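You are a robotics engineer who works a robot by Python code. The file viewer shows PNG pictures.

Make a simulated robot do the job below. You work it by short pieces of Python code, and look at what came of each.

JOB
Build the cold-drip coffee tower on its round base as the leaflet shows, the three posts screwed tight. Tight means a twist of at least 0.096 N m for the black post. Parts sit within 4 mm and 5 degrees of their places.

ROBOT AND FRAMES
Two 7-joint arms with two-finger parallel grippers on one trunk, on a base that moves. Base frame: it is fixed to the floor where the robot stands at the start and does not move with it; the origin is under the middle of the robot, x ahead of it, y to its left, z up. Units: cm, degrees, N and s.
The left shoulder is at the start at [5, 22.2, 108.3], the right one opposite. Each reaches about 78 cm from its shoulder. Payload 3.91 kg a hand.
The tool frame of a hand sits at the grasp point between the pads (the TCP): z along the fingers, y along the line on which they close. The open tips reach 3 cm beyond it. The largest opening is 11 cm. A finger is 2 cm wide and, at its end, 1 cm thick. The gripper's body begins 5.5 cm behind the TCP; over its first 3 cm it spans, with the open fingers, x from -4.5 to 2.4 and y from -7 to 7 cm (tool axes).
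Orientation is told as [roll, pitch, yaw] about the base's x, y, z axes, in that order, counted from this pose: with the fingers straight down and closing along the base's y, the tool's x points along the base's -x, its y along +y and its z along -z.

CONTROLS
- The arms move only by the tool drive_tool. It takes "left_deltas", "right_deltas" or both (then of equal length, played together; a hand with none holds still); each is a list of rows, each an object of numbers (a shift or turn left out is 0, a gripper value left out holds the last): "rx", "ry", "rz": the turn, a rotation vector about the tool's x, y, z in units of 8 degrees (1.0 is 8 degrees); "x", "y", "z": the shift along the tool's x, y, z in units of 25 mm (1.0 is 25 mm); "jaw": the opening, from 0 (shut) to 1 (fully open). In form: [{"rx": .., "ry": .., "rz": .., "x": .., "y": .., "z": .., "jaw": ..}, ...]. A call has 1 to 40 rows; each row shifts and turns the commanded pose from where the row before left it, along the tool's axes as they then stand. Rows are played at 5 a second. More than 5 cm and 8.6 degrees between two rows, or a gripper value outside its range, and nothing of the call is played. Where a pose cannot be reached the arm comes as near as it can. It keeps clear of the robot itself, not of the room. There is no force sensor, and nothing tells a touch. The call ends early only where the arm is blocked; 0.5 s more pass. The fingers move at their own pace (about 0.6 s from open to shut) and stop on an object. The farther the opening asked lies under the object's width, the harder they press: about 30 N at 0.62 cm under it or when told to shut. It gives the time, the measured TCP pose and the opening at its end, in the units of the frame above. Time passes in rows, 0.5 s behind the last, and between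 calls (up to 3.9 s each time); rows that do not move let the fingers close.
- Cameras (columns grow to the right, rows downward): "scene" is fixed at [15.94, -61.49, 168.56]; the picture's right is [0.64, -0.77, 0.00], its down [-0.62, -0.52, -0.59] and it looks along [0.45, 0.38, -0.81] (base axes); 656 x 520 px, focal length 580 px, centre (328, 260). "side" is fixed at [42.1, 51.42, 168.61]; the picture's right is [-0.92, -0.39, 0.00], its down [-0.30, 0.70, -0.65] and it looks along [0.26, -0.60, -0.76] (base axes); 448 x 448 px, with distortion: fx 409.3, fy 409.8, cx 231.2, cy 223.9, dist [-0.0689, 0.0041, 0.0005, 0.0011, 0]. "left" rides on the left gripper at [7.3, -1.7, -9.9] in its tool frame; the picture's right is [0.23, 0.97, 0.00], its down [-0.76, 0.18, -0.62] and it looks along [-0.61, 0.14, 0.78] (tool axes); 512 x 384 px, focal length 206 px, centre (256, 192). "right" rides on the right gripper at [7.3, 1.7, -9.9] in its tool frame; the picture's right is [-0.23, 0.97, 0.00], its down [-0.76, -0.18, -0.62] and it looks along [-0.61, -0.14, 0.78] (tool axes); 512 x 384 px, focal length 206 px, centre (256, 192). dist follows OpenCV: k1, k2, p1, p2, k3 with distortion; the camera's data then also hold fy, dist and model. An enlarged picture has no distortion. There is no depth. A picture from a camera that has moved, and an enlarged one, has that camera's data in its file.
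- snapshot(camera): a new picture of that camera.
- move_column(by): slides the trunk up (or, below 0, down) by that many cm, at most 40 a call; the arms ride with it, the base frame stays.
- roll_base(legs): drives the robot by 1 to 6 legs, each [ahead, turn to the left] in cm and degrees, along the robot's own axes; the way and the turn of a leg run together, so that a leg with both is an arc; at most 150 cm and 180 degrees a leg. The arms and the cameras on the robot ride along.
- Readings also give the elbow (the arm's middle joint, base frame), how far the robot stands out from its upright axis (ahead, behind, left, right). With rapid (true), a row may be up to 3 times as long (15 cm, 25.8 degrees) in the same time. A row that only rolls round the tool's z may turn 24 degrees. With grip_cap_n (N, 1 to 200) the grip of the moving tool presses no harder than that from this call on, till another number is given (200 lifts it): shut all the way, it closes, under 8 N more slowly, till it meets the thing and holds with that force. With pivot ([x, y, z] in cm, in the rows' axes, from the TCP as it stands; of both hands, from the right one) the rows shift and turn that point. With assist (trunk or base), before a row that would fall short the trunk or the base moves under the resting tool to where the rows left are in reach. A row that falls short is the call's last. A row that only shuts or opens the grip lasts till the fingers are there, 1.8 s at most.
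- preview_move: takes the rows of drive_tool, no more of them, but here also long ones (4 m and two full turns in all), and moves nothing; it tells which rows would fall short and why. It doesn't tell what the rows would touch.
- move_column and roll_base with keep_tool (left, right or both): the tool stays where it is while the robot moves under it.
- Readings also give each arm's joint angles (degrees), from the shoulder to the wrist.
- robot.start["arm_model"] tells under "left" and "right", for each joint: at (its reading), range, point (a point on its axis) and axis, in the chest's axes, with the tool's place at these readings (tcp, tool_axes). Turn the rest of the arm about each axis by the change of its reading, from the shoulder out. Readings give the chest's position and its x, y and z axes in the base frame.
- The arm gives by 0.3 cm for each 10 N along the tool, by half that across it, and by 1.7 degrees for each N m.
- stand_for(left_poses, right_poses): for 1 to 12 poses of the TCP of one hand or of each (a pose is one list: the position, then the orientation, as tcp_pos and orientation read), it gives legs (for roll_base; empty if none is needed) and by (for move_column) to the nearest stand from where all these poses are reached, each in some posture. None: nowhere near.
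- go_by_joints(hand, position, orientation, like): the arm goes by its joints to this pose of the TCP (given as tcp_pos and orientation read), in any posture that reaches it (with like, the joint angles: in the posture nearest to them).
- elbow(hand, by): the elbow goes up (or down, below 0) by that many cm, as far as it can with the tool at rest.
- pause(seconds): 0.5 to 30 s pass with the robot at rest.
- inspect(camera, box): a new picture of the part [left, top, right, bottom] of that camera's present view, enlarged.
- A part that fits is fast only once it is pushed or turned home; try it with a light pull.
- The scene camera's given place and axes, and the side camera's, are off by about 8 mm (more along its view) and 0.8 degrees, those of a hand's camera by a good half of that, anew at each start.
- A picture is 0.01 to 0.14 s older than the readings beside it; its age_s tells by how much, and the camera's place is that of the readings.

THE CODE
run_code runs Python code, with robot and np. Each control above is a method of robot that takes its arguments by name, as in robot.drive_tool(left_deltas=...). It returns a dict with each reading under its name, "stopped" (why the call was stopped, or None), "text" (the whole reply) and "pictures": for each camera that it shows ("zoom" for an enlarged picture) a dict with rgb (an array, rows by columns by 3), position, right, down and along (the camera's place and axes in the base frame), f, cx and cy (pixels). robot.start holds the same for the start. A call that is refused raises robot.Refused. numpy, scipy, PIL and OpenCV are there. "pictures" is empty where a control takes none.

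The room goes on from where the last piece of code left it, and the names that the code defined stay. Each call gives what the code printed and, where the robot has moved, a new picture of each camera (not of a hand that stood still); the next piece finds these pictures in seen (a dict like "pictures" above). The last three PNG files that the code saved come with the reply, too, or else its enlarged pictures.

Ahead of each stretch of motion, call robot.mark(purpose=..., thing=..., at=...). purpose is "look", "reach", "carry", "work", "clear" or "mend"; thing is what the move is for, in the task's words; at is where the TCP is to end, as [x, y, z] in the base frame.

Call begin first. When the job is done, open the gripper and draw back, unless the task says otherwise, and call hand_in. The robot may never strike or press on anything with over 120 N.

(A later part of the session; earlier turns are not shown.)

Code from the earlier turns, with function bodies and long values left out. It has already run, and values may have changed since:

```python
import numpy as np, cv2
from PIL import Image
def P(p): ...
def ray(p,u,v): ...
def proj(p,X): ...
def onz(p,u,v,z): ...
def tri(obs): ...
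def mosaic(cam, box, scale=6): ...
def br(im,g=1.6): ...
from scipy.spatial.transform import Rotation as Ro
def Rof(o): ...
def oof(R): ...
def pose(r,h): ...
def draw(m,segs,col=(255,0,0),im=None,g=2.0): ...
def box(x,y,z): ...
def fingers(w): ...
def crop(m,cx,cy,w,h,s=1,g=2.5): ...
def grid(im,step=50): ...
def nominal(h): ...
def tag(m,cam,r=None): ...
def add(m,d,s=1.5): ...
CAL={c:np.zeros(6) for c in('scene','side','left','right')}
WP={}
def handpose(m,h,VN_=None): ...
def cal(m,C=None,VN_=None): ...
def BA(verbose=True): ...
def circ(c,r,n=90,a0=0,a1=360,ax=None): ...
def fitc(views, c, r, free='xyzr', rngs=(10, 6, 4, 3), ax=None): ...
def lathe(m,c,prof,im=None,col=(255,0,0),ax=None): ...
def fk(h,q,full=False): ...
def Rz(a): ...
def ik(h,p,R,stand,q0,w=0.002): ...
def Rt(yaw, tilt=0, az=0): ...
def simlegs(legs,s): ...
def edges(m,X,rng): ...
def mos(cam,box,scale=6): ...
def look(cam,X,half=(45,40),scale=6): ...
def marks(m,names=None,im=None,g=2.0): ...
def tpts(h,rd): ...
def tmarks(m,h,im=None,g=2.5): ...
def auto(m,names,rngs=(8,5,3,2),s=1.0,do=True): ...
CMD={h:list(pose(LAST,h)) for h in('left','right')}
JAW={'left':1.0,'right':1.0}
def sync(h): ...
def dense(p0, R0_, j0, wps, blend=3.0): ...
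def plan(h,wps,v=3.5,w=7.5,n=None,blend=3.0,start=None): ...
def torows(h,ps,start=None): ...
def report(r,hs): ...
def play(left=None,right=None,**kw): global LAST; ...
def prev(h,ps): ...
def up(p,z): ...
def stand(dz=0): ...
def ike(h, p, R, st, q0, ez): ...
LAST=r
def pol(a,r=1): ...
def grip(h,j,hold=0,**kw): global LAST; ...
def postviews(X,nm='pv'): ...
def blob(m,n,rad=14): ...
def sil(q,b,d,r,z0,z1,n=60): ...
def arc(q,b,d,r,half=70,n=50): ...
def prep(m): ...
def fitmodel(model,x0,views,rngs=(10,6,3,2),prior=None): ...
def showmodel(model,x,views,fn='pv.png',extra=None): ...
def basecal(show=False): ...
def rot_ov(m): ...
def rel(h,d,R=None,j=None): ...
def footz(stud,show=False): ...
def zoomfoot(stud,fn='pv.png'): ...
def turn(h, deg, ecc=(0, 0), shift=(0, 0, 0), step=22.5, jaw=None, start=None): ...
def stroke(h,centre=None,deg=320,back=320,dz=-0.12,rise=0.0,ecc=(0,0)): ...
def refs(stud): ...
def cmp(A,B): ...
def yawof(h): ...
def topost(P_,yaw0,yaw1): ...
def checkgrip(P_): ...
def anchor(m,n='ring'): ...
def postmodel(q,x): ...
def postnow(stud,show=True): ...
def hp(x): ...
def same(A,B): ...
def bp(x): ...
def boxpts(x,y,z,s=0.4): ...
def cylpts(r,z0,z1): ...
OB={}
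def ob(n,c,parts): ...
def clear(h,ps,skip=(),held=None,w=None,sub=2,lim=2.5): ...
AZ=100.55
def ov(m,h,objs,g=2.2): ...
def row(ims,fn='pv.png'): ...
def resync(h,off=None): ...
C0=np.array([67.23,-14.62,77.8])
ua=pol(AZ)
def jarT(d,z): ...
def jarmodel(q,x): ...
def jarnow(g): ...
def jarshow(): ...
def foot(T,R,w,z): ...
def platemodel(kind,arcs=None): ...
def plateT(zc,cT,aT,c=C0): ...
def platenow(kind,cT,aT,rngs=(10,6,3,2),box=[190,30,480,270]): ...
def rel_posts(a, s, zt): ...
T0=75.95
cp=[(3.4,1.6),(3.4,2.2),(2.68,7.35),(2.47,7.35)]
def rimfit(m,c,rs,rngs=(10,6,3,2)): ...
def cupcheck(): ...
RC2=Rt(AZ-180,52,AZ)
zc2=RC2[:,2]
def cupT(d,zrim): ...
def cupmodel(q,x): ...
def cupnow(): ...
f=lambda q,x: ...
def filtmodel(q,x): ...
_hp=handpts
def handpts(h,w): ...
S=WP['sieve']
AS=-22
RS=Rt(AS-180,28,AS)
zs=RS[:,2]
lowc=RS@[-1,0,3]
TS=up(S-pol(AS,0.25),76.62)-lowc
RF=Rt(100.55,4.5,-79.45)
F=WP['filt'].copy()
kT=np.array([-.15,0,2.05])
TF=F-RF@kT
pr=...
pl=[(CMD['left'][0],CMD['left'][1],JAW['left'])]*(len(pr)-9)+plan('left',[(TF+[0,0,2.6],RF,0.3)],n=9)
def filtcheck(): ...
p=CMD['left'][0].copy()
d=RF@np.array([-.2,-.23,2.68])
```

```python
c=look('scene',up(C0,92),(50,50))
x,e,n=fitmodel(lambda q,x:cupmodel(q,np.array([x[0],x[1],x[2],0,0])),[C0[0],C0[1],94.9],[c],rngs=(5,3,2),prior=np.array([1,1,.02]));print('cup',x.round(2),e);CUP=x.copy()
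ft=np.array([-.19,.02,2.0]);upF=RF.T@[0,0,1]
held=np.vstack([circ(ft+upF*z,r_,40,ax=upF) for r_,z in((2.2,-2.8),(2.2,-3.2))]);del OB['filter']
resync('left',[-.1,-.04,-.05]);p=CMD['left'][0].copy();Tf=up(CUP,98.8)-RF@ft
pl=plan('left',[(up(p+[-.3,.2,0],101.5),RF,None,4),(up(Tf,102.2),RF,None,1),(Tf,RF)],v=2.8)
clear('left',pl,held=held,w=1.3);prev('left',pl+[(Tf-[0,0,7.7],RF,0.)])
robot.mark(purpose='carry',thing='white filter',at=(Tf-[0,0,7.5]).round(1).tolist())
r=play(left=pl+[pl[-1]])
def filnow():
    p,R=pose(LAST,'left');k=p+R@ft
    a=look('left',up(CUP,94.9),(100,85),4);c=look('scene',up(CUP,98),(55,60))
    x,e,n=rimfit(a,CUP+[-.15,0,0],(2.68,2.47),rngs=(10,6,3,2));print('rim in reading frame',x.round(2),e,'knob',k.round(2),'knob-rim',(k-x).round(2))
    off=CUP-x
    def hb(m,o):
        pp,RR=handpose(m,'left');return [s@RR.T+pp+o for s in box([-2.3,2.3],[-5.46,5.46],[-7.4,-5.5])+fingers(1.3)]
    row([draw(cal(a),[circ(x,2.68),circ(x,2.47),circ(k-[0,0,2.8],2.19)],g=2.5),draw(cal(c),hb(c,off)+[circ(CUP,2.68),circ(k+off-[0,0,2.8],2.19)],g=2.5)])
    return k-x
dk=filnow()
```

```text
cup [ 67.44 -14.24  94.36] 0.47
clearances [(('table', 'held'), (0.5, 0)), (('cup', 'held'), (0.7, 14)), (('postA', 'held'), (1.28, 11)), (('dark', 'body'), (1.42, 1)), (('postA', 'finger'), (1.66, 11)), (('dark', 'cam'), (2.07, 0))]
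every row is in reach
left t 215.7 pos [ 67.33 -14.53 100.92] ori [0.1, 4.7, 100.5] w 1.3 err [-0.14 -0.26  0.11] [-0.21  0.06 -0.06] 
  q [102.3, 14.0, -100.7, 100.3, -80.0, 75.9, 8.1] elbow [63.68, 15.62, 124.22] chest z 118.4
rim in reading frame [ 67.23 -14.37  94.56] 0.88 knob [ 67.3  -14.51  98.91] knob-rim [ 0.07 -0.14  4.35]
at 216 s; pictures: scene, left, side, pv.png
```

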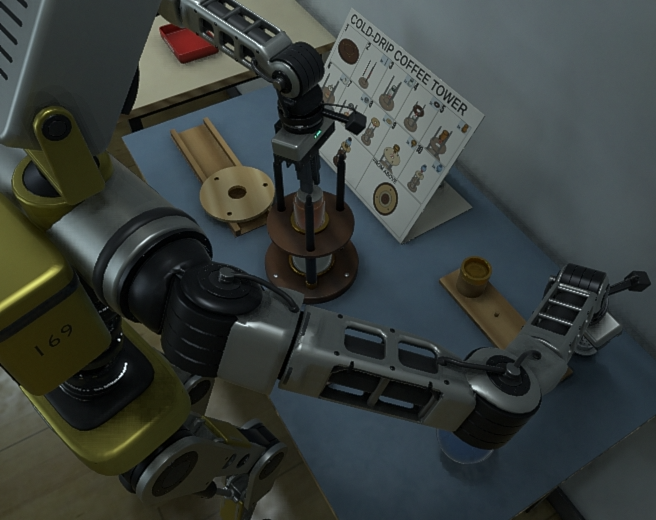

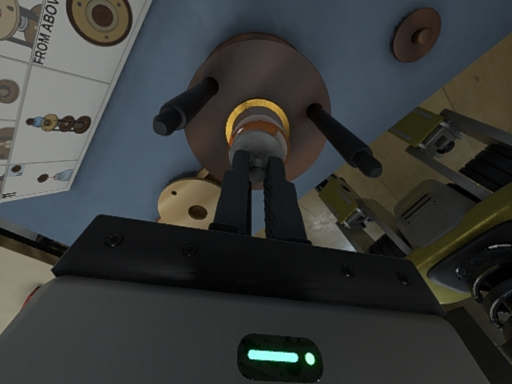

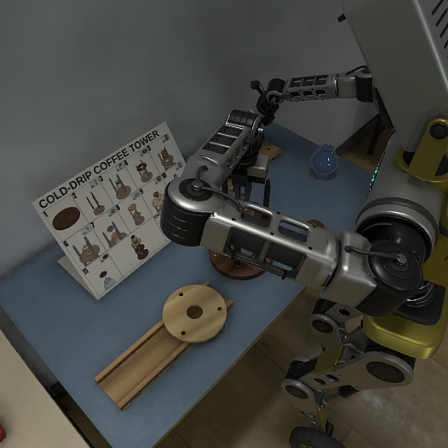

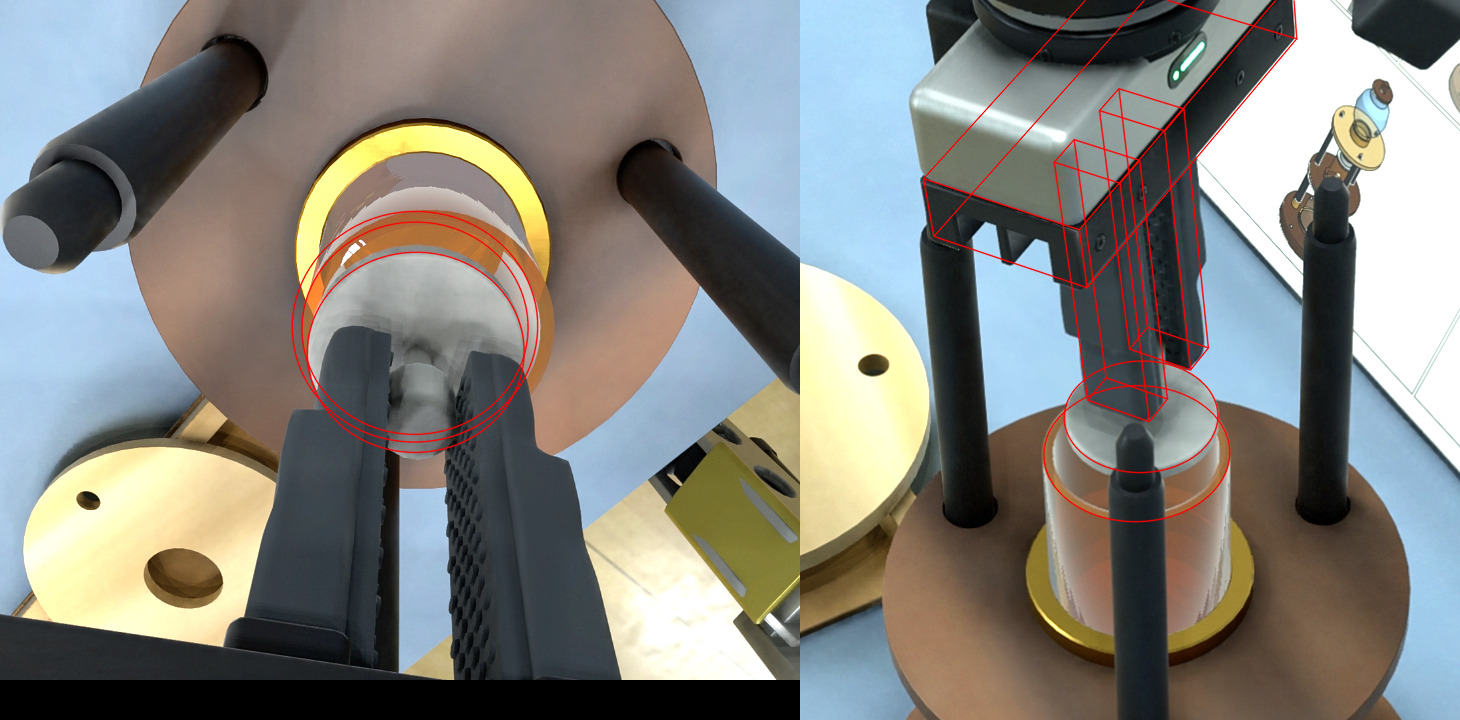

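```python
def filnow(g=(-.15,-.05),show=True):
    p,R=pose(LAST,'left');k=p+R@ft
    a=mos('left',[110,30,420,215],4);c=look('scene',up(C0,97),(55,65))
    Z=np.array([0,0,1.])
    fc=lambda q,x:[arc(q,up(x,89.82),Z,3.38,95),arc(q,up(x,89.82),Z,2.7,60)]
    x,e,n=fitmodel(fc,C0[:2]+g,[a],rngs=(10,6,3,2));xs,e2,n=fitmodel(fc,C0[:2],[c],rngs=(5,3,2))
    tips={}
    for s in'BC':
        G=up(WP['s'+s][:2]+g,102.2);u,v=proj(cal(a),G)[0]
        if 30<u<a['rgb'].shape[1]-30 and 30<v<a['rgb'].shape[0]-30:
            y,e3,n=fitmodel(lambda q,x:[circ(up(x,102.2),0.29,50)],G[:2],[a],rngs=(12,6,3));tips[s]=(R.T@(up(y,102.2)-p)).round(2)
    print('cup: hand cam',x.round(2),e,'scene',xs.round(2),e2,'knob',k.round(2),'knob-cup',(k[:2]-x).round(2),'tips in tool',tips)
    off=up(xs-x,0)
    if show:
        hb=[s@R.T+p+off for s in box([-2.3,2.3],[-5.46,5.46],[-7.4,-5.5])+fingers(LAST['left_width'])]
        row([draw(cal(a),fc(cal(a),x)+[circ(up(x,94.9),2.68),circ(k-[0,0,2.8],2.19)],g=2.5),draw(cal(c),hb+fc(cal(c),xs)+[circ(up(xs,94.9),2.68),circ(k+off-[0,0,2.8],2.19)],g=2.5)])
    return k[:2]-x,xs
dk,cs=filnow()
```

```text
cup: hand cam [ 67.01 -14.64] 0.39 scene [ 67.07 -14.55] 0.25 knob [ 67.3  -14.51  98.91] knob-cup [0.3  0.13] tips in tool {'B': array([ 3.27, -5.19, -1.02]), 'C': array([ 3.27,  5.6 , -1.01])}
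at 216 s; pictures: pv.png
```

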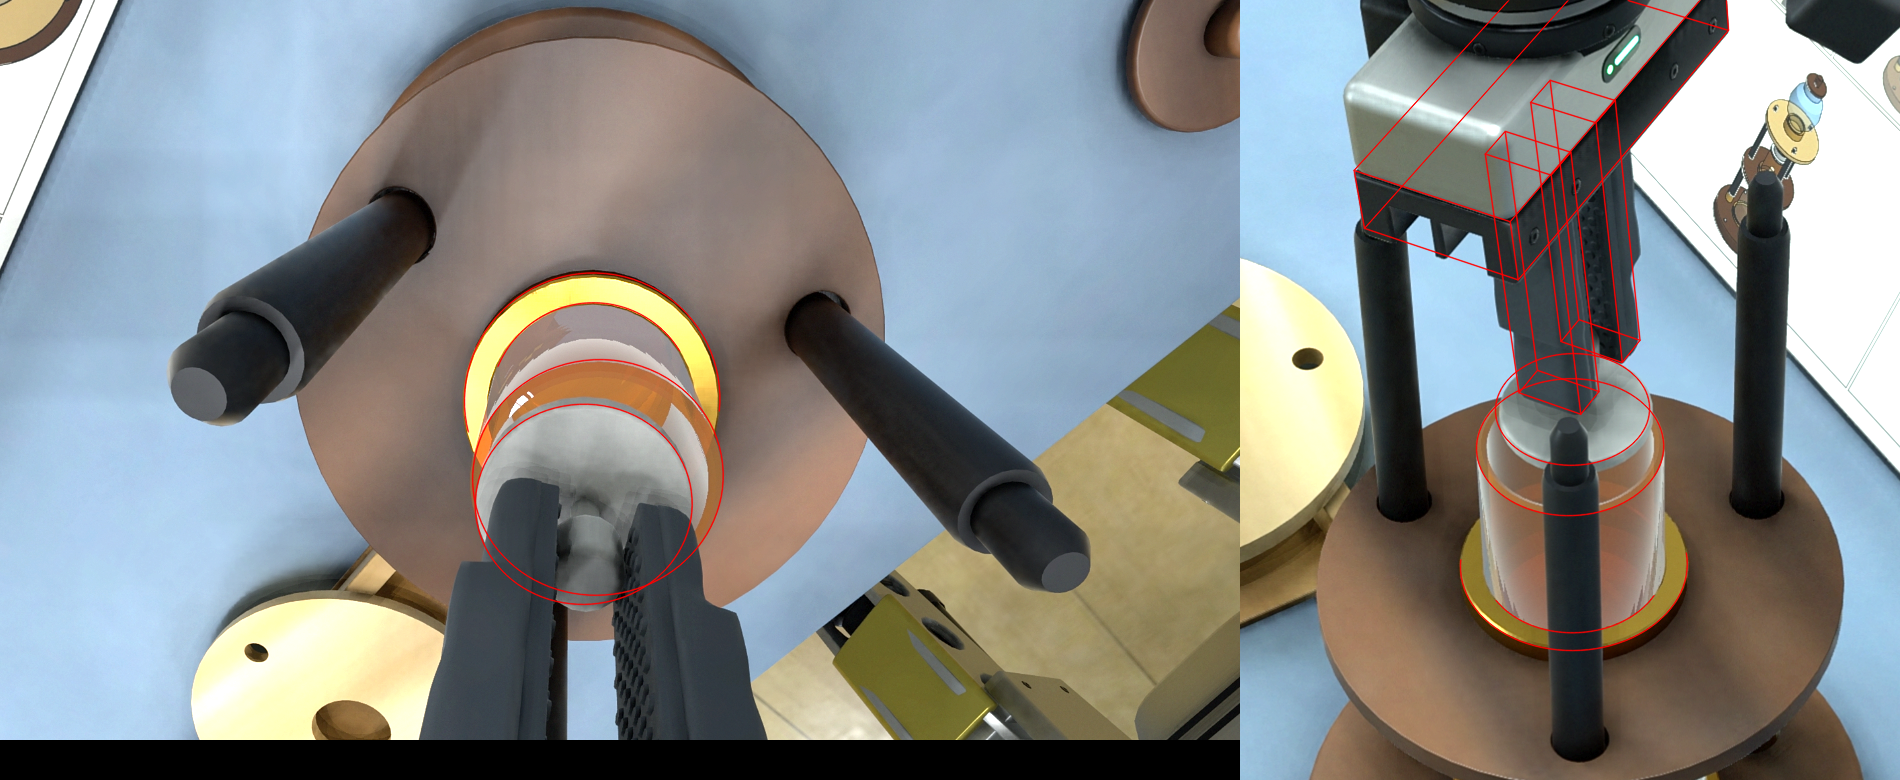

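```python
p=CMD['left'][0].copy();q=p-up(dk,0)
r=play(left=[(q-[0,0,d],RF,0.) for d in(.1,.35,.8,1.4,2.1,2.8,3.4,3.8)])
dk,cs=filnow((-.2,-.05))
```

```text
left t 217.8 pos [ 67.03 -14.41  97.09] ori [0.1, 4.6, 100.5] w 1.3 err [-0.14 -0.01  0.08] [-0.12  0.08 -0.06] 
  q [98.7, 13.5, -103.8, 100.8, -84.4, 72.6, 9.5] elbow [64.26, 15.2, 122.05] chest z 118.4
cup: hand cam [ 66.98 -14.54] 0.74 scene [ 67.07 -14.55] 0.23 knob [ 67.   -14.39  95.08] knob-cup [0.02 0.16] tips in tool {}
at 218 s; pictures: scene, left, side, pv.png
```

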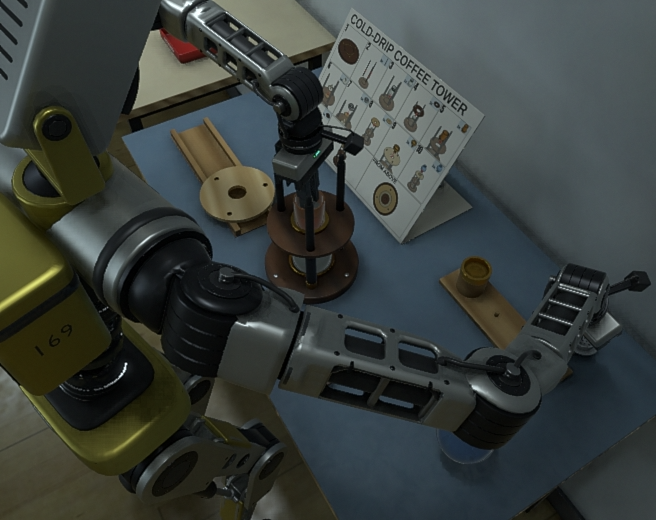

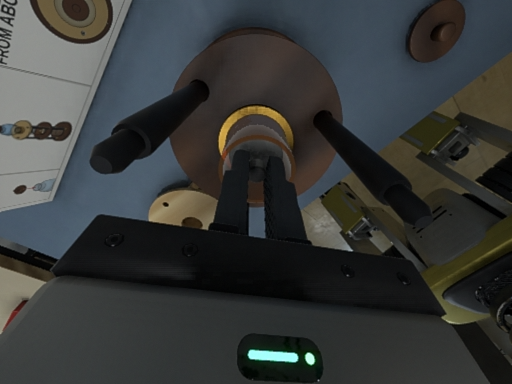

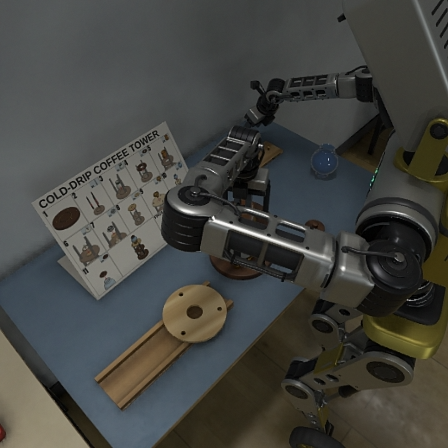

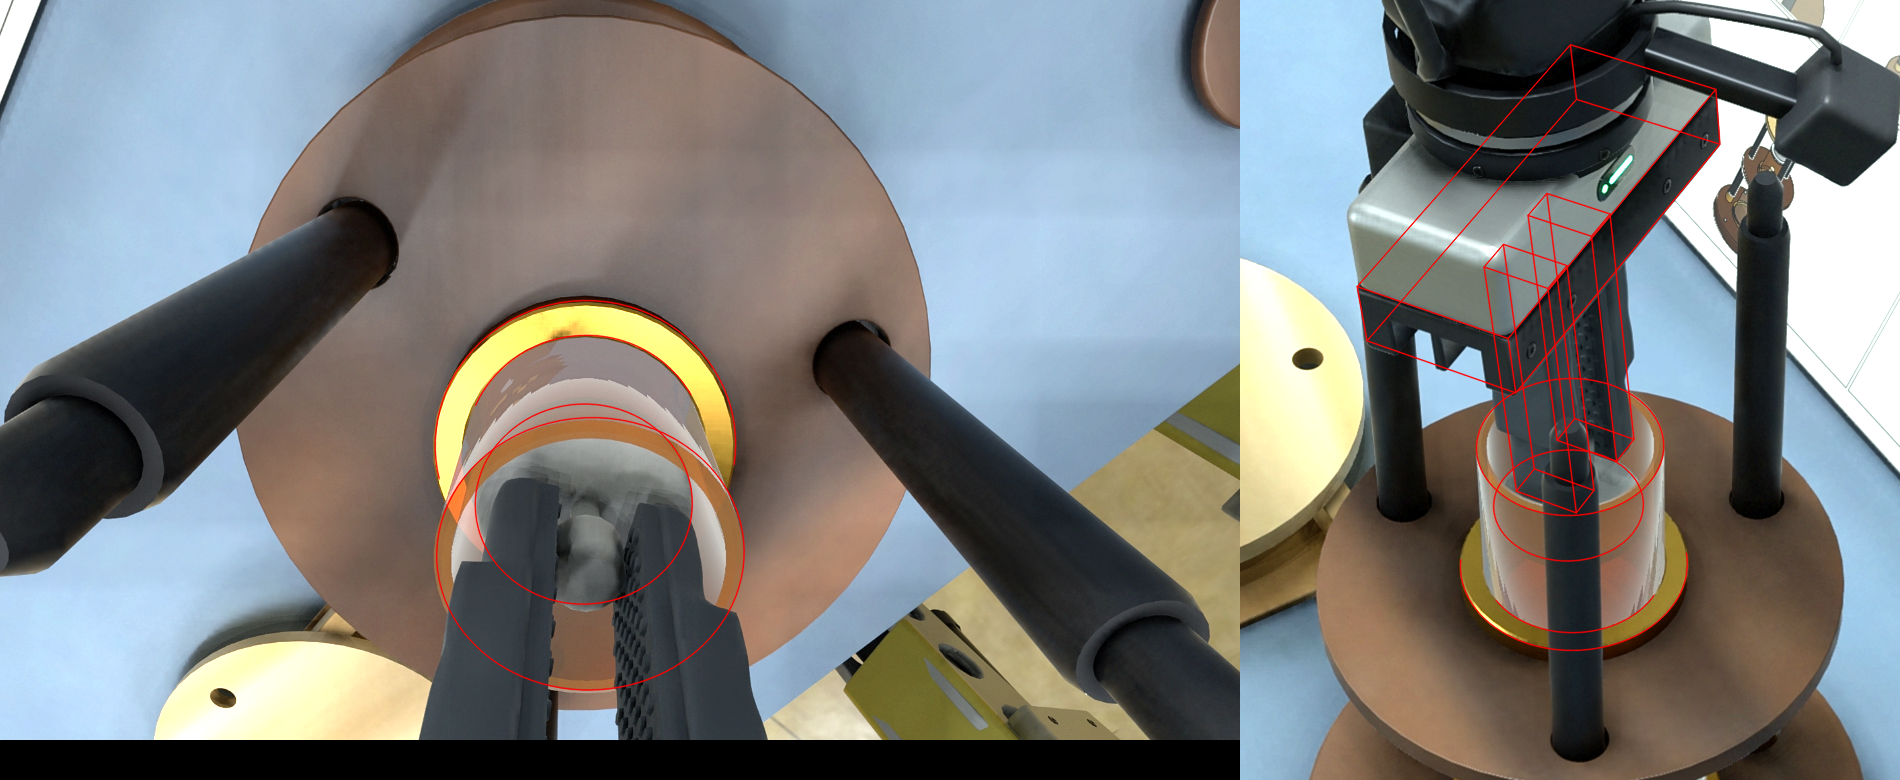

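```python
p=CMD['left'][0].copy();q=p+[-.01,-.13,0]
r=play(left=[(q-[0,0,d],RF,0.) for d in(.2,.6,1.1,1.6,1.9)])
dk,cs=filnow((-.2,.0))
```

```text
left t 219.2 pos [ 67.08 -14.52  95.16] ori [0.1, 4.6, 100.5] w 1.3 err [-0.08  0.01  0.05] [-0.12  0.08 -0.06] 
  q [96.7, 12.9, -105.2, 100.2, -86.5, 71.0, 9.8] elbow [64.44, 14.87, 121.29] chest z 118.4
cup: hand cam [ 67.03 -14.54] 0.63 scene [ 67.08 -14.55] 0.22 knob [ 67.05 -14.5   93.15] knob-cup [0.02 0.05] tips in tool {}
at 219 s; pictures: scene, left, side, pv.png
```

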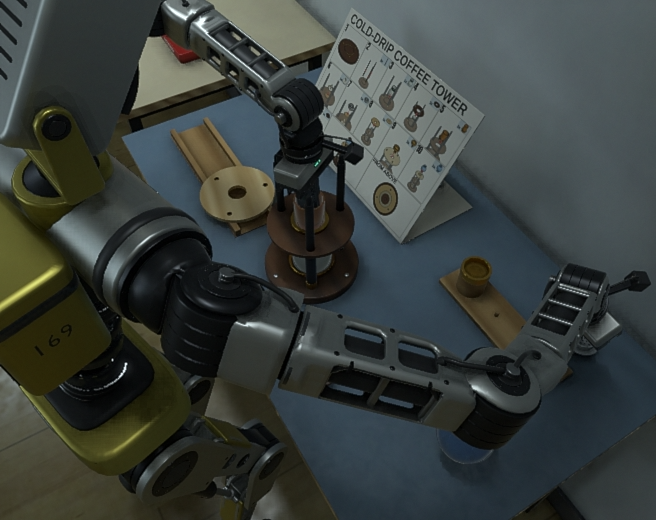

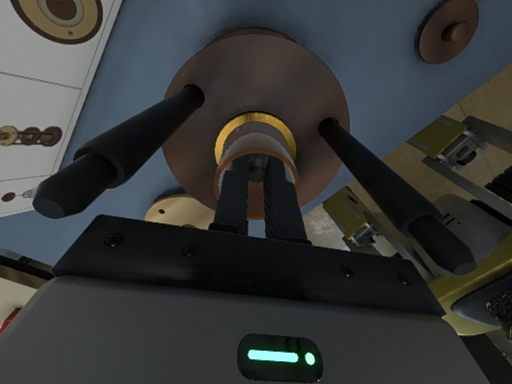

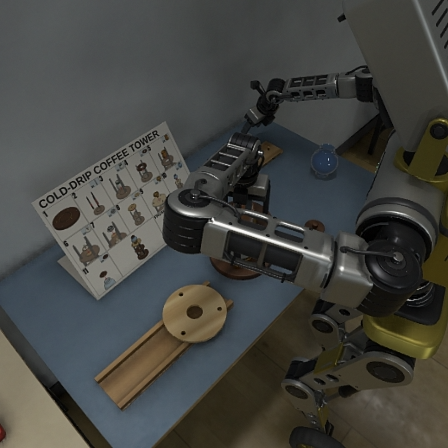

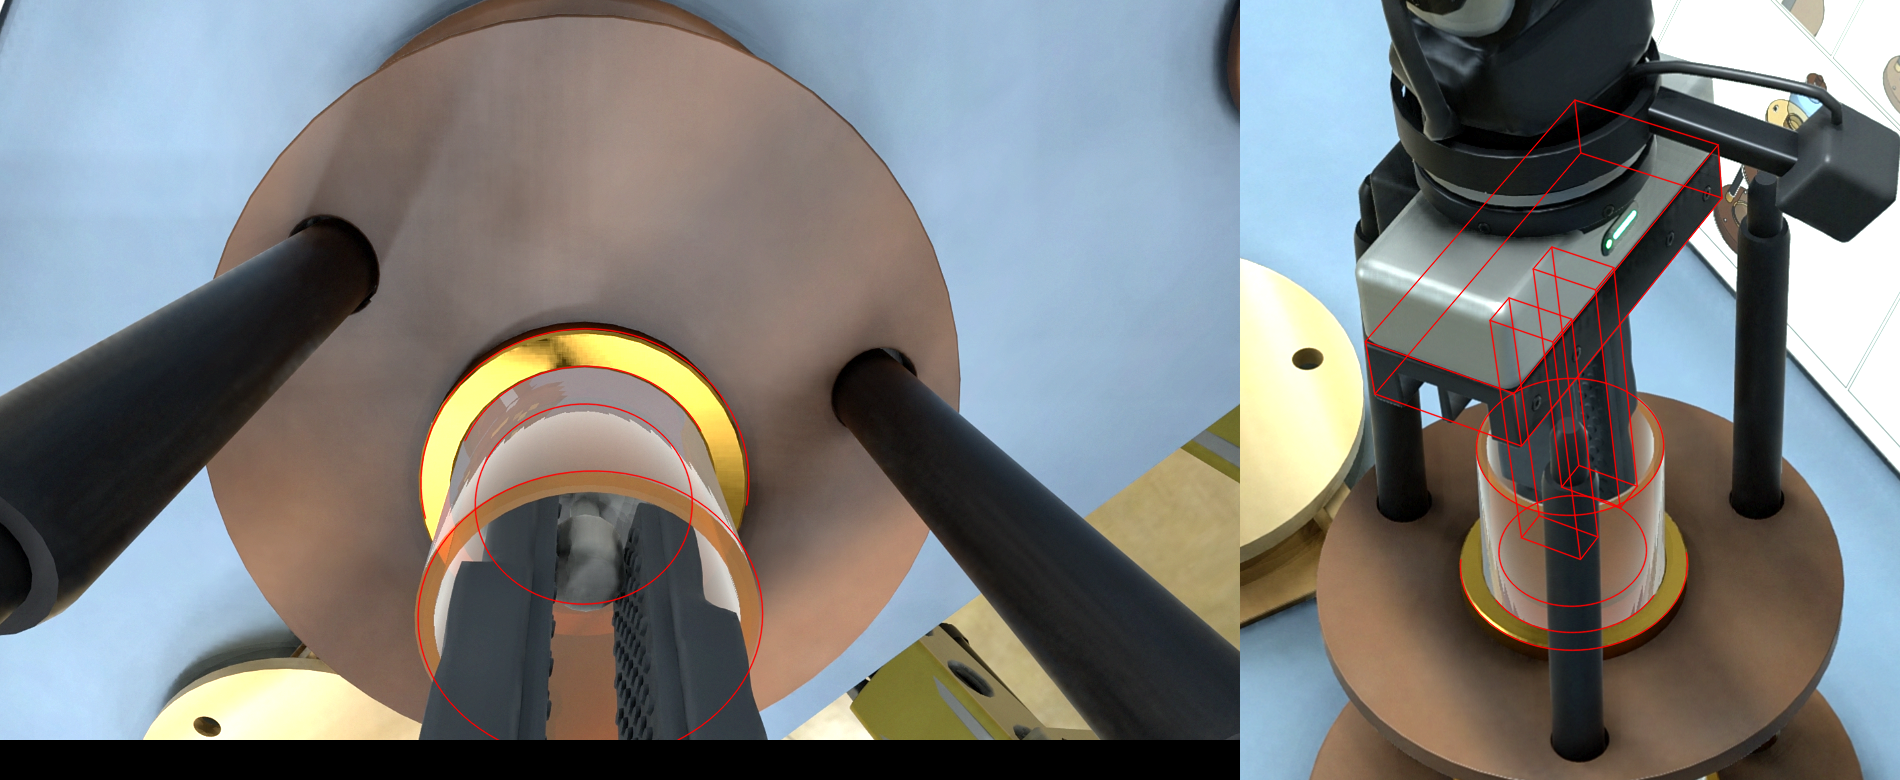

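```python
p=CMD['left'][0].copy();q=p+[-.01,-.02,0]
r=play(left=[(q-[0,0,d],RF,0.) for d in(.3,.7,1.0)])
assert pose(r,'left')[0][2]-CMD['left'][0][2]<0.25
r=play(left=[(q-[0,0,d],RF,0.) for d in(1.3,1.7,1.95)])
dk,cs=filnow((-.2,.0))
```

```text
left t 220.6 pos [ 67.   -14.67  94.57] ori [-0.4, 4.8, 100.5] w 1.26 err [-0.15 -0.12  0.46] [-0.22 -0.45 -0.02] 
  q [96.2, 12.9, -105.8, 100.4, -87.8, 70.0, 10.3] elbow [64.44, 14.62, 120.99] chest z 118.39
Traceback (most recent call last):
  File "code84", line 4, in <module>
    assert pose(r,'left')[0][2]-CMD['left'][0][2]<0.25
           ^^^^^^^^^^^^^^^^^^^^^^^^^^^^^^^^^^^^^^^^^^^
AssertionError
at 221 s; pictures: scene, left, side
```

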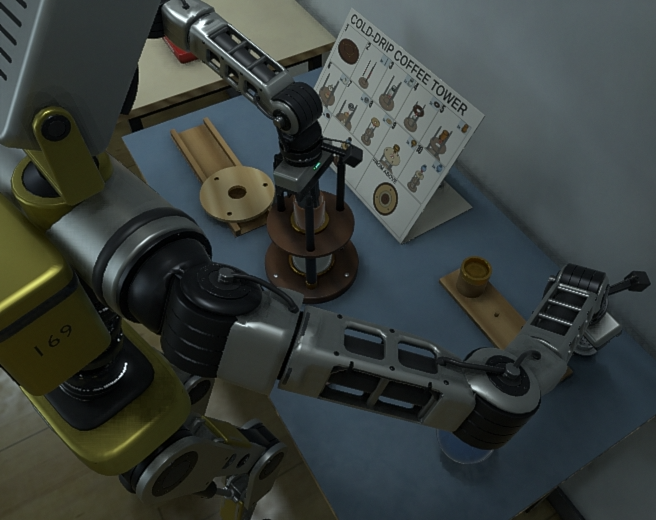

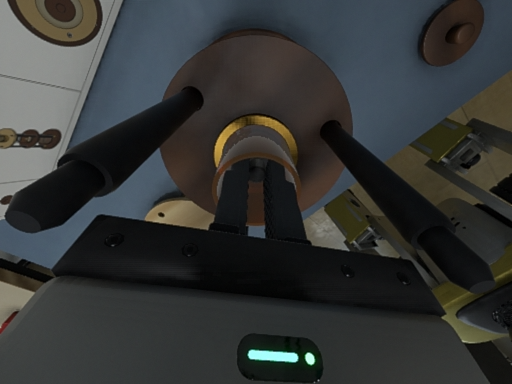

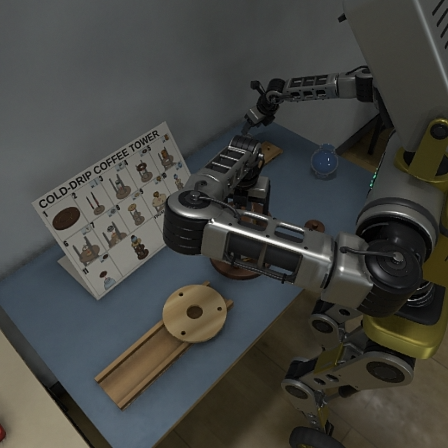

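```python
dk,cs=filnow((-.2,.0),False)
a=mos('left',[195,105,320,245],6);c=look('scene',up(C0,97),(40,50));c=crop(c,240,300,480,560,1.5)
row([br(a['rgb'],3.5),br(c['rgb'],3)])
```

```text
cup: hand cam [ 66.95 -14.65] 0.52 scene [ 67.08 -14.54] 0.29 knob [ 66.99 -14.65  92.56] knob-cup [ 0.04 -0.  ] tips in tool {}
at 221 s; pictures: pv.png
```

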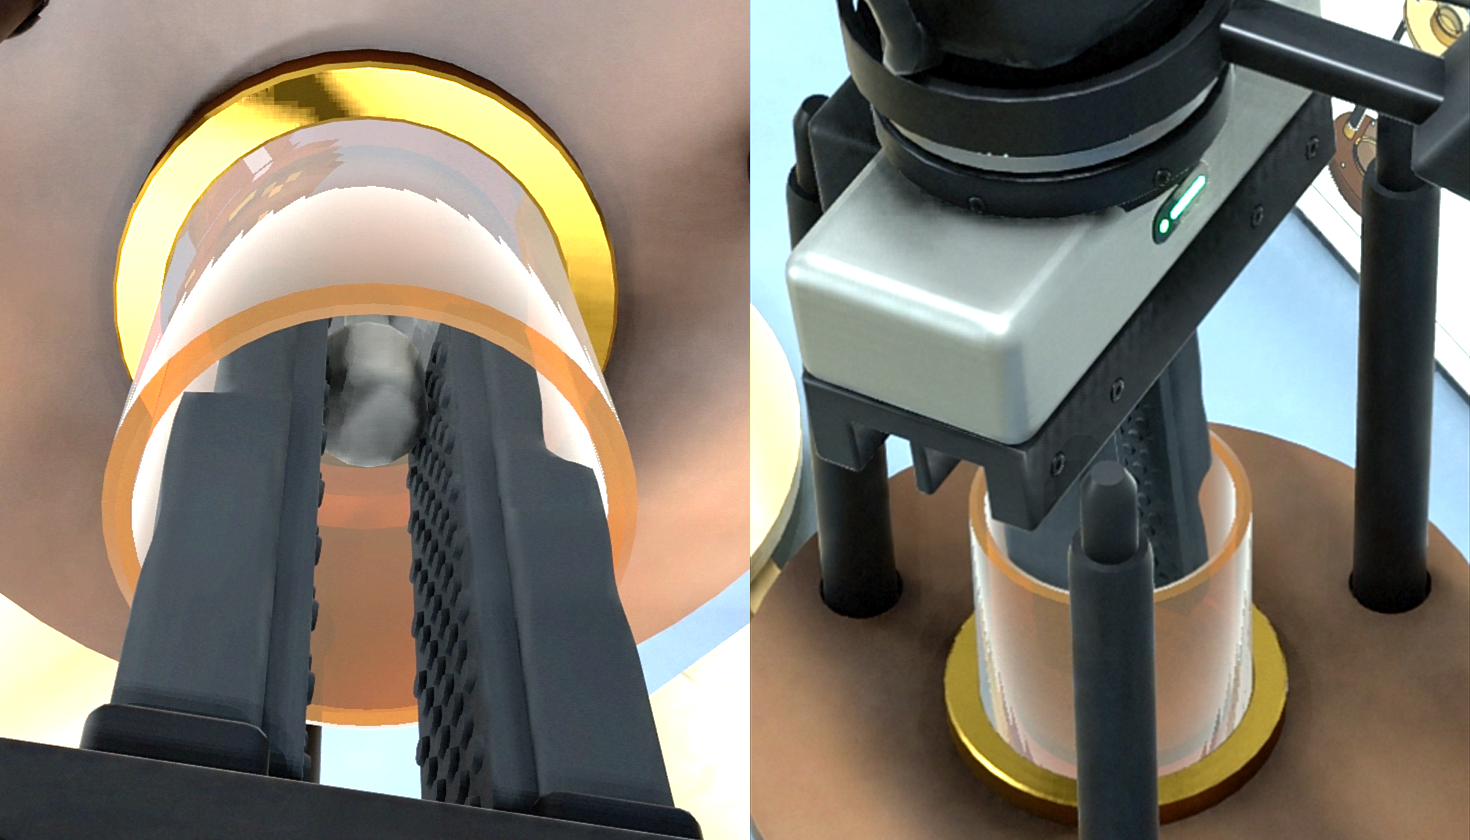

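```python
a=mos('left',[0,130,512,310],3);p,R=handpose(a,'left');ex=[]
for s,g in(('B',(24,220)),('C',(482,291))):
    G=onz(cal(tag(dict(seen['left']),'left',LAST)),*g,102.2)
    y,e3,n=fitmodel(lambda q,x:[circ(up(x,102.2),0.29,50)],G[:2],[a],rngs=(12,6,3))
    print(s,y.round(2),WP['s'+s].round(2),e3,'tip in tool',(R.T@(up(y,102.2)-p)).round(2),'step in tool',(R.T@(up(y,100.35)-p)).round(2));ex+=[circ(up(y,102.2),.29),circ(up(y,100.35),.7),circ(up(y,100.35),.48)]
print('A step in tool',(R.T@(up(WP['sA'][:2]+[-.13,-.1],100.35)-p)).round(2))
Image.fromarray(draw(cal(a),ex+[s@R.T+p for s in box([-2.3,2.3],[-5.46,5.46],[-7.4,-5.5])],g=3.5)).save('pv.png')
# depth of the cup's floor, from the pictures taken at the pick-up is unknown; finger thickness from this picture
t,A=nominal('left');t=t+CAL['left'][:3];A=A@Ro.from_rotvec(np.radians(CAL['left'][3:])).as_matrix()
b=mos('left',[195,105,320,245],6)
for u,v in[(322,500),(182,393),(165,480),(140,570),(113,700),(217,390),(598,467),(620,590),(667,795)]:
    d=A@np.array([(u-b['cx'])/b['f'],(v-b['cy'])/b['f'],1]);print((t+d*(1.0-t[0])/d[0]).round(2),end=' ')
```

```text
B [ 72.87 -16.91] [ 73.1  -16.62  79.02] 0.16 tip in tool [ 3.9  -5.42 -7.29] step in tool [ 3.74 -5.4  -5.45]
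C [ 62.62 -18.81] [ 62.53 -18.61  79.01] 0.16 tip in tool [ 3.9   5.01 -7.36] step in tool [ 3.74  5.02 -5.52]
A step in tool [-5.64 -0.14 -6.27]
[ 1.   -0.67 -1.23] [ 1.   -2.08  0.04] [ 1.   -2.06 -1.34] [ 1.   -2.1  -2.55] [ 1.   -2.09 -3.94] [ 1.   -1.76  0.2 ] [1.   2.12 0.11] [ 1.    2.04 -1.76] [ 1.    2.04 -4.04]
at 221 s; pictures: pv.png
```

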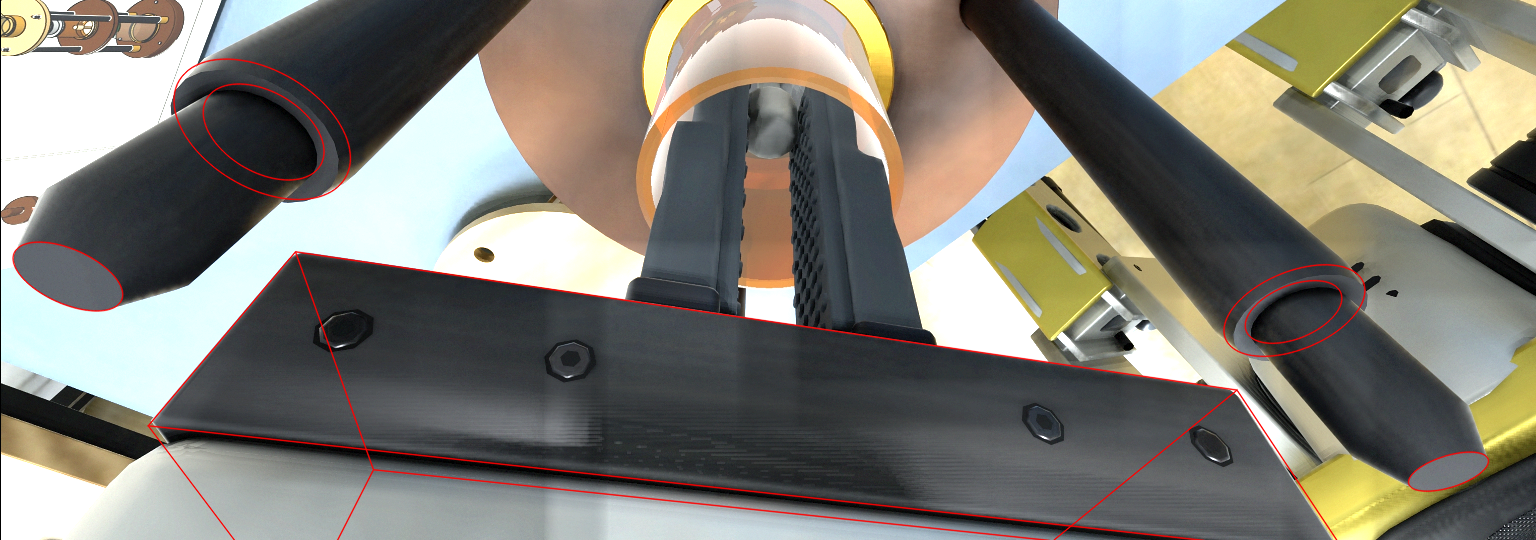

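```python
p=CMD['left'][0].copy()
r=play(left=[(p+[-.02,0,.3],RF,0.),(p+[-.03,0,.5],RF,0.)])
robot.mark(purpose='clear',thing='white filter',at=(p+[0,0,12]).round(1).tolist())
grip('left',0.16,hold=2)
a=mos('left',[195,105,320,245],6);c=look('scene',up(C0,94),(40,50));c=crop(c,240,300,480,560,1.5)
p,R=handpose(a,'left')
row([draw(cal(a),[circ([66.98,-14.6,91.1],.68)],g=3.5),br(c['rgb'],3)])
```

```text
left t 221.3 pos [ 67.01 -14.55  94.52] ori [-0.3, 4.7, 100.5] w 1.27 err [-0.11  0.   -0.09] [-0.14 -0.33 -0.03] 
  q [96.3, 12.8, -105.8, 100.6, -87.7, 70.3, 10.5] elbow [64.44, 14.62, 120.99] chest z 118.38
left t 222.3 pos [ 67.01 -14.58  94.56] ori [-0.1, 4.2, 100.5] w 1.37 err [-0.11 -0.03 -0.05] [ 0.31 -0.04 -0.04] 
  q [96.2, 12.5, -105.7, 100.1, -87.2, 70.7, 10.2] elbow [64.46, 14.42, 121.18] chest z 118.4
at 222 s; pictures: scene, side, pv.png
```

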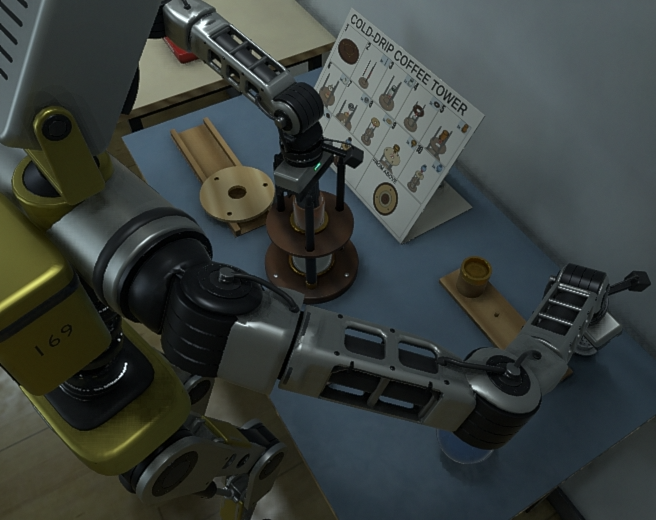

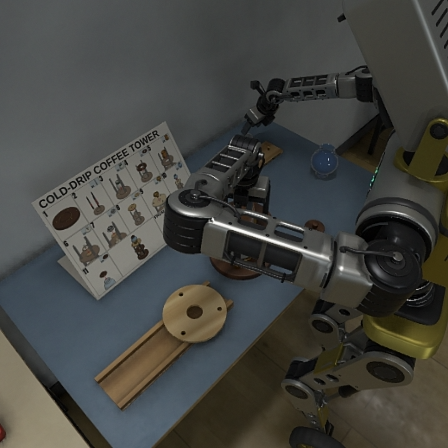

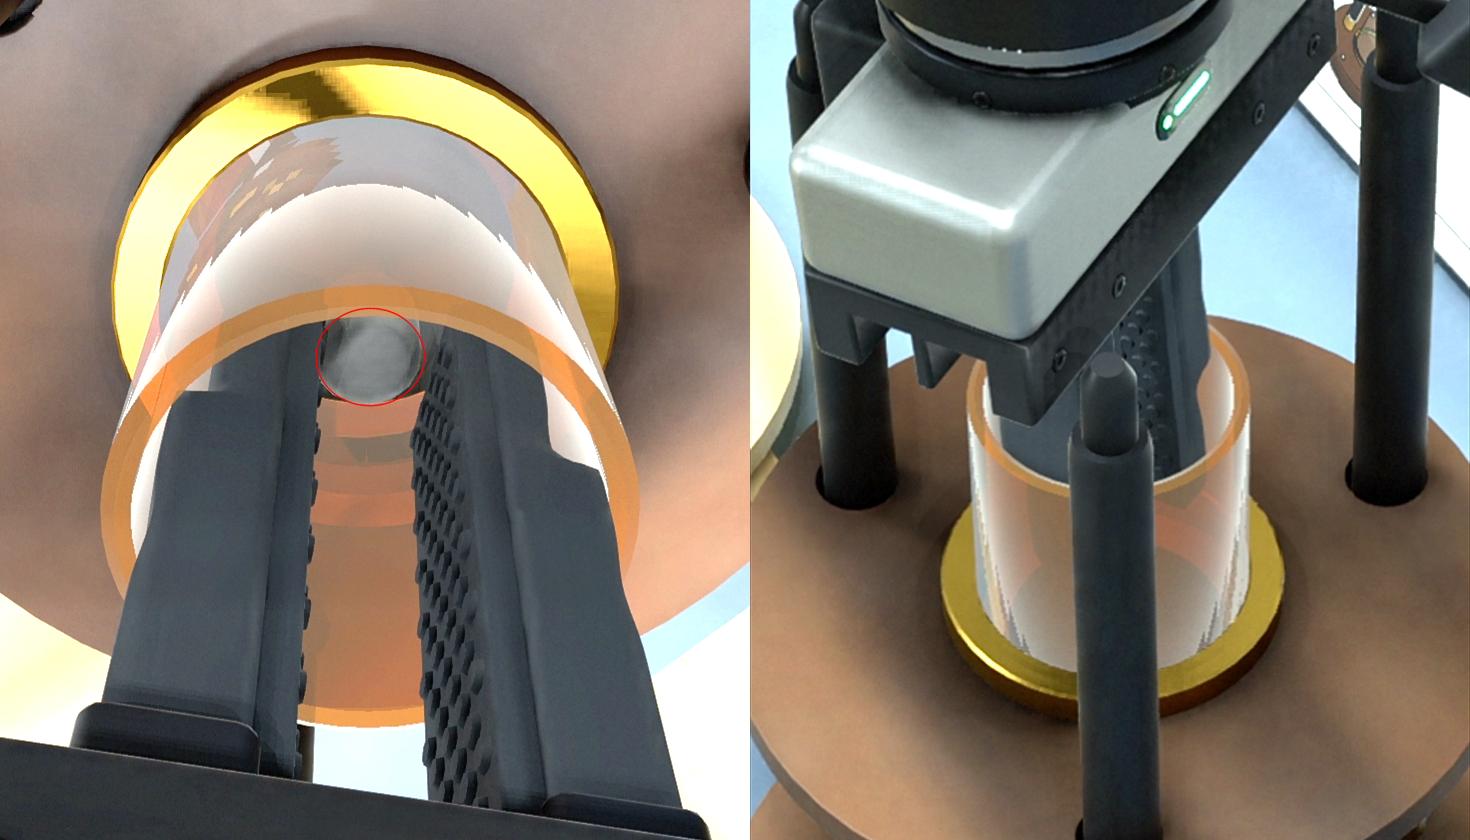

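```python
grip('left',0.03)
p=CMD['left'][0].copy()
r=play(left=[(p+[0,0,d],RF,.03) for d in(.4,1.2,2.4,3.8,5.0)])
dk,cs=filnow((-.2,.0),False)
a=mos('left',[195,85,320,225],6);c=look('scene',up(C0,94),(40,50));c=crop(c,240,300,480,560,1.5)
row([draw(cal(a),[circ([67.0,-14.6,91.1],.68),circ([67.0,-14.6,88.3],2.19)],g=3.5),lathe(c,up(cs,87.55),cp)])
```

```text
left t 223.1 pos [ 67.01 -14.58  94.56] ori [-0.1, 4.2, 100.5] w 0.3 err [-0.11 -0.03 -0.05] [ 0.31 -0.04 -0.04] 
  q [96.2, 12.5, -105.7, 100.1, -87.2, 70.7, 10.2] elbow [64.46, 14.42, 121.18] chest z 118.4
left t 224.5 pos [ 66.85 -14.52  99.55] ori [-0.1, 4.3, 100.5] w 0.3 err [-0.27  0.03 -0.06] [ 0.21 -0.06 -0.04] 
  q [100.9, 13.9, -101.2, 101.5, -82.0, 75.4, 9.6] elbow [63.97, 15.36, 123.36] chest z 118.4
cup: hand cam [ 67.03 -14.68] 0.57 scene [ 66.98 -14.55] 0.23 knob [ 66.83 -14.48  97.54] knob-cup [-0.2  0.2] tips in tool {'B': array([ 3.52, -5.65, -2.38]), 'C': array([ 3.4 ,  5.22, -2.41])}
at 225 s; pictures: scene, left, side, pv.png
```

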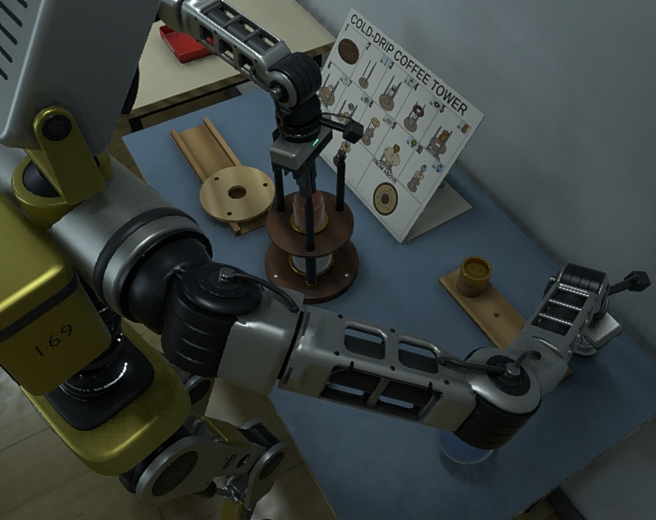

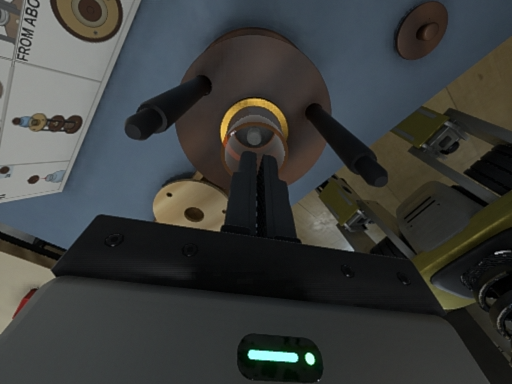

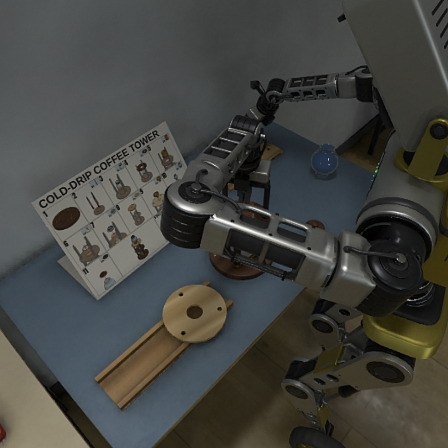

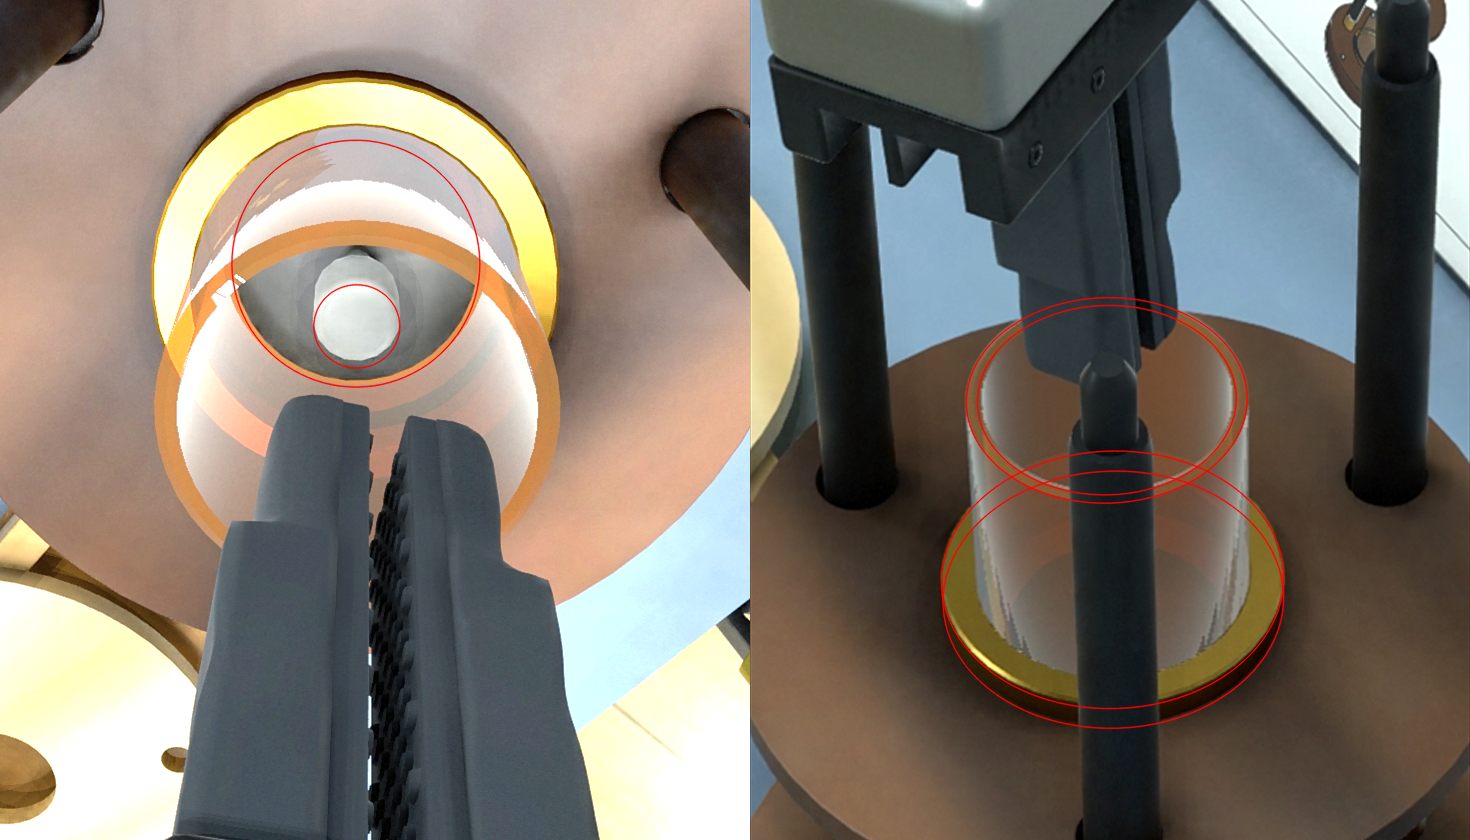

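```python
def sievemodel(q,x):
    d=np.array([0,0,1.]) if len(x)<4 else np.array([x[3]/10,x[4]/10,1.]);d=d/np.linalg.norm(d)
    return [circ(x[:3],2.04,100,ax=d),circ(x[:3],1.78,100,ax=d),circ(x[:3]-1.07*d,2.9,120,ax=d)]
def sievecheck(g,fn='pv.png'):
    a=look('right',g,(60,55),6);p,R=handpose(a,'right')
    y,e,n=fitmodel(sievemodel,g,[a],rngs=(14,8,4,2));print('sieve',y.round(2),e,'ring top in tool',(R.T@(y-p)).round(2))
    Image.fromarray(draw(cal(a),[s@R.T+p for s in fingers(LAST['right_width'])],(0,255,0),draw(cal(a),sievemodel(None,y),g=2))).save(fn);return R.T@(y-p),y
st,y=sievecheck(WP['sieve']);print('wanted',(RS.T@(WP['sieve']-TS)).round(2),WP['sieve'])
Lc=WP['Lc'].copy();RL=Rt(110);TL=up(Lc+pol(20,4.81),80.4)
resync('left',[-.05,0,-.05]);p=CMD['left'][0]
pl=plan('left',[(up(p,107),RF,0.03,2),(up(TL,104),RL,0.69,6),(TL+[0,0,3.3],RL,0.69)],v=3.2)
clear('left',pl)
```

```text
sieve [ 85.33 -63.2   77.35] 0.96 ring top in tool [-0.7  -0.08  7.91]
wanted [-0.35 -0.    2.31] [ 85.29 -63.17  77.54]
clearances [(('postA', 'finger'), (1.08, 4)), (('light', 'finger'), (2.05, 17)), (('cup', 'finger'), (2.3, 0))]
at 225 s; pictures: pv.png
```

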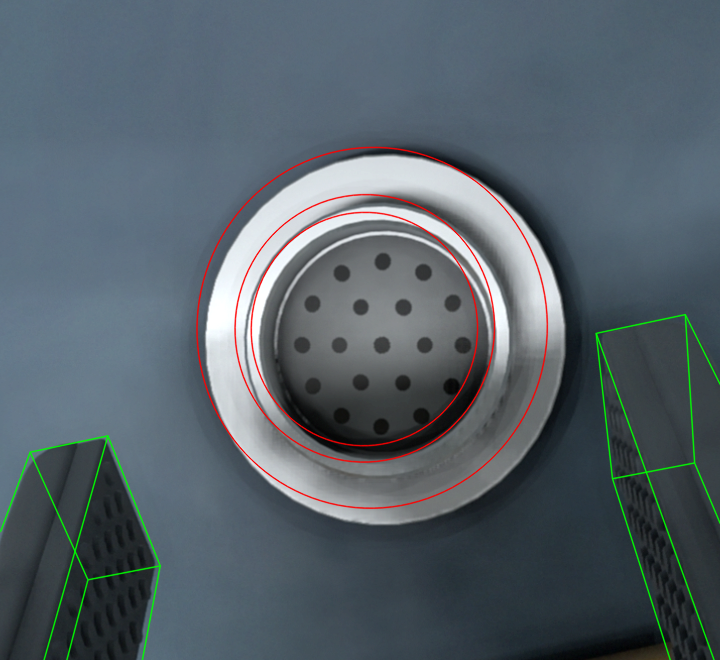

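```python
def sievecheck(g,fn='pv.png',rng=(25,14,6,3)):
    a=look('right',g,(60,55),6);p,R=handpose(a,'right')
    y,e,n=fitmodel(lambda q,x:[circ(up(x,g[2]-1.07),2.9,120)],g[:2],[a],rngs=rng)
    y,e,n=fitmodel(sievemodel,up(y,g[2]),[a],rngs=(4,3,2));print('sieve',y.round(2),e,'ring top in tool',(R.T@(y-p)).round(2))
    Image.fromarray(draw(cal(a),[s@R.T+p for s in fingers(LAST['right_width'])],(0,255,0),draw(cal(a),sievemodel(None,y),g=2))).save(fn);return R.T@(y-p),y
st,y=sievecheck(WP['sieve']+[-.15,-.1,0]);print(LAST['right_tcp_pos'],CMD['right'][0])
pl=plan('left',[(up(p,108.5),RF,0.03,2),(up(TL,106),RL,0.69,6),(TL+[0,0,3.3],RL,0.69)],v=3.2)
clear('left',pl)
```

```text
sieve [ 85.01 -63.32  77.83] 0.9 ring top in tool [-0.7   0.15  7.37]
[82.41, -62.16, 84.66] [ 82.61221039 -62.08810277  84.71157851]
clearances [(('light', 'finger'), (2.05, 19)), (('cup', 'finger'), (2.26, 0))]
at 225 s; pictures: pv.png
```

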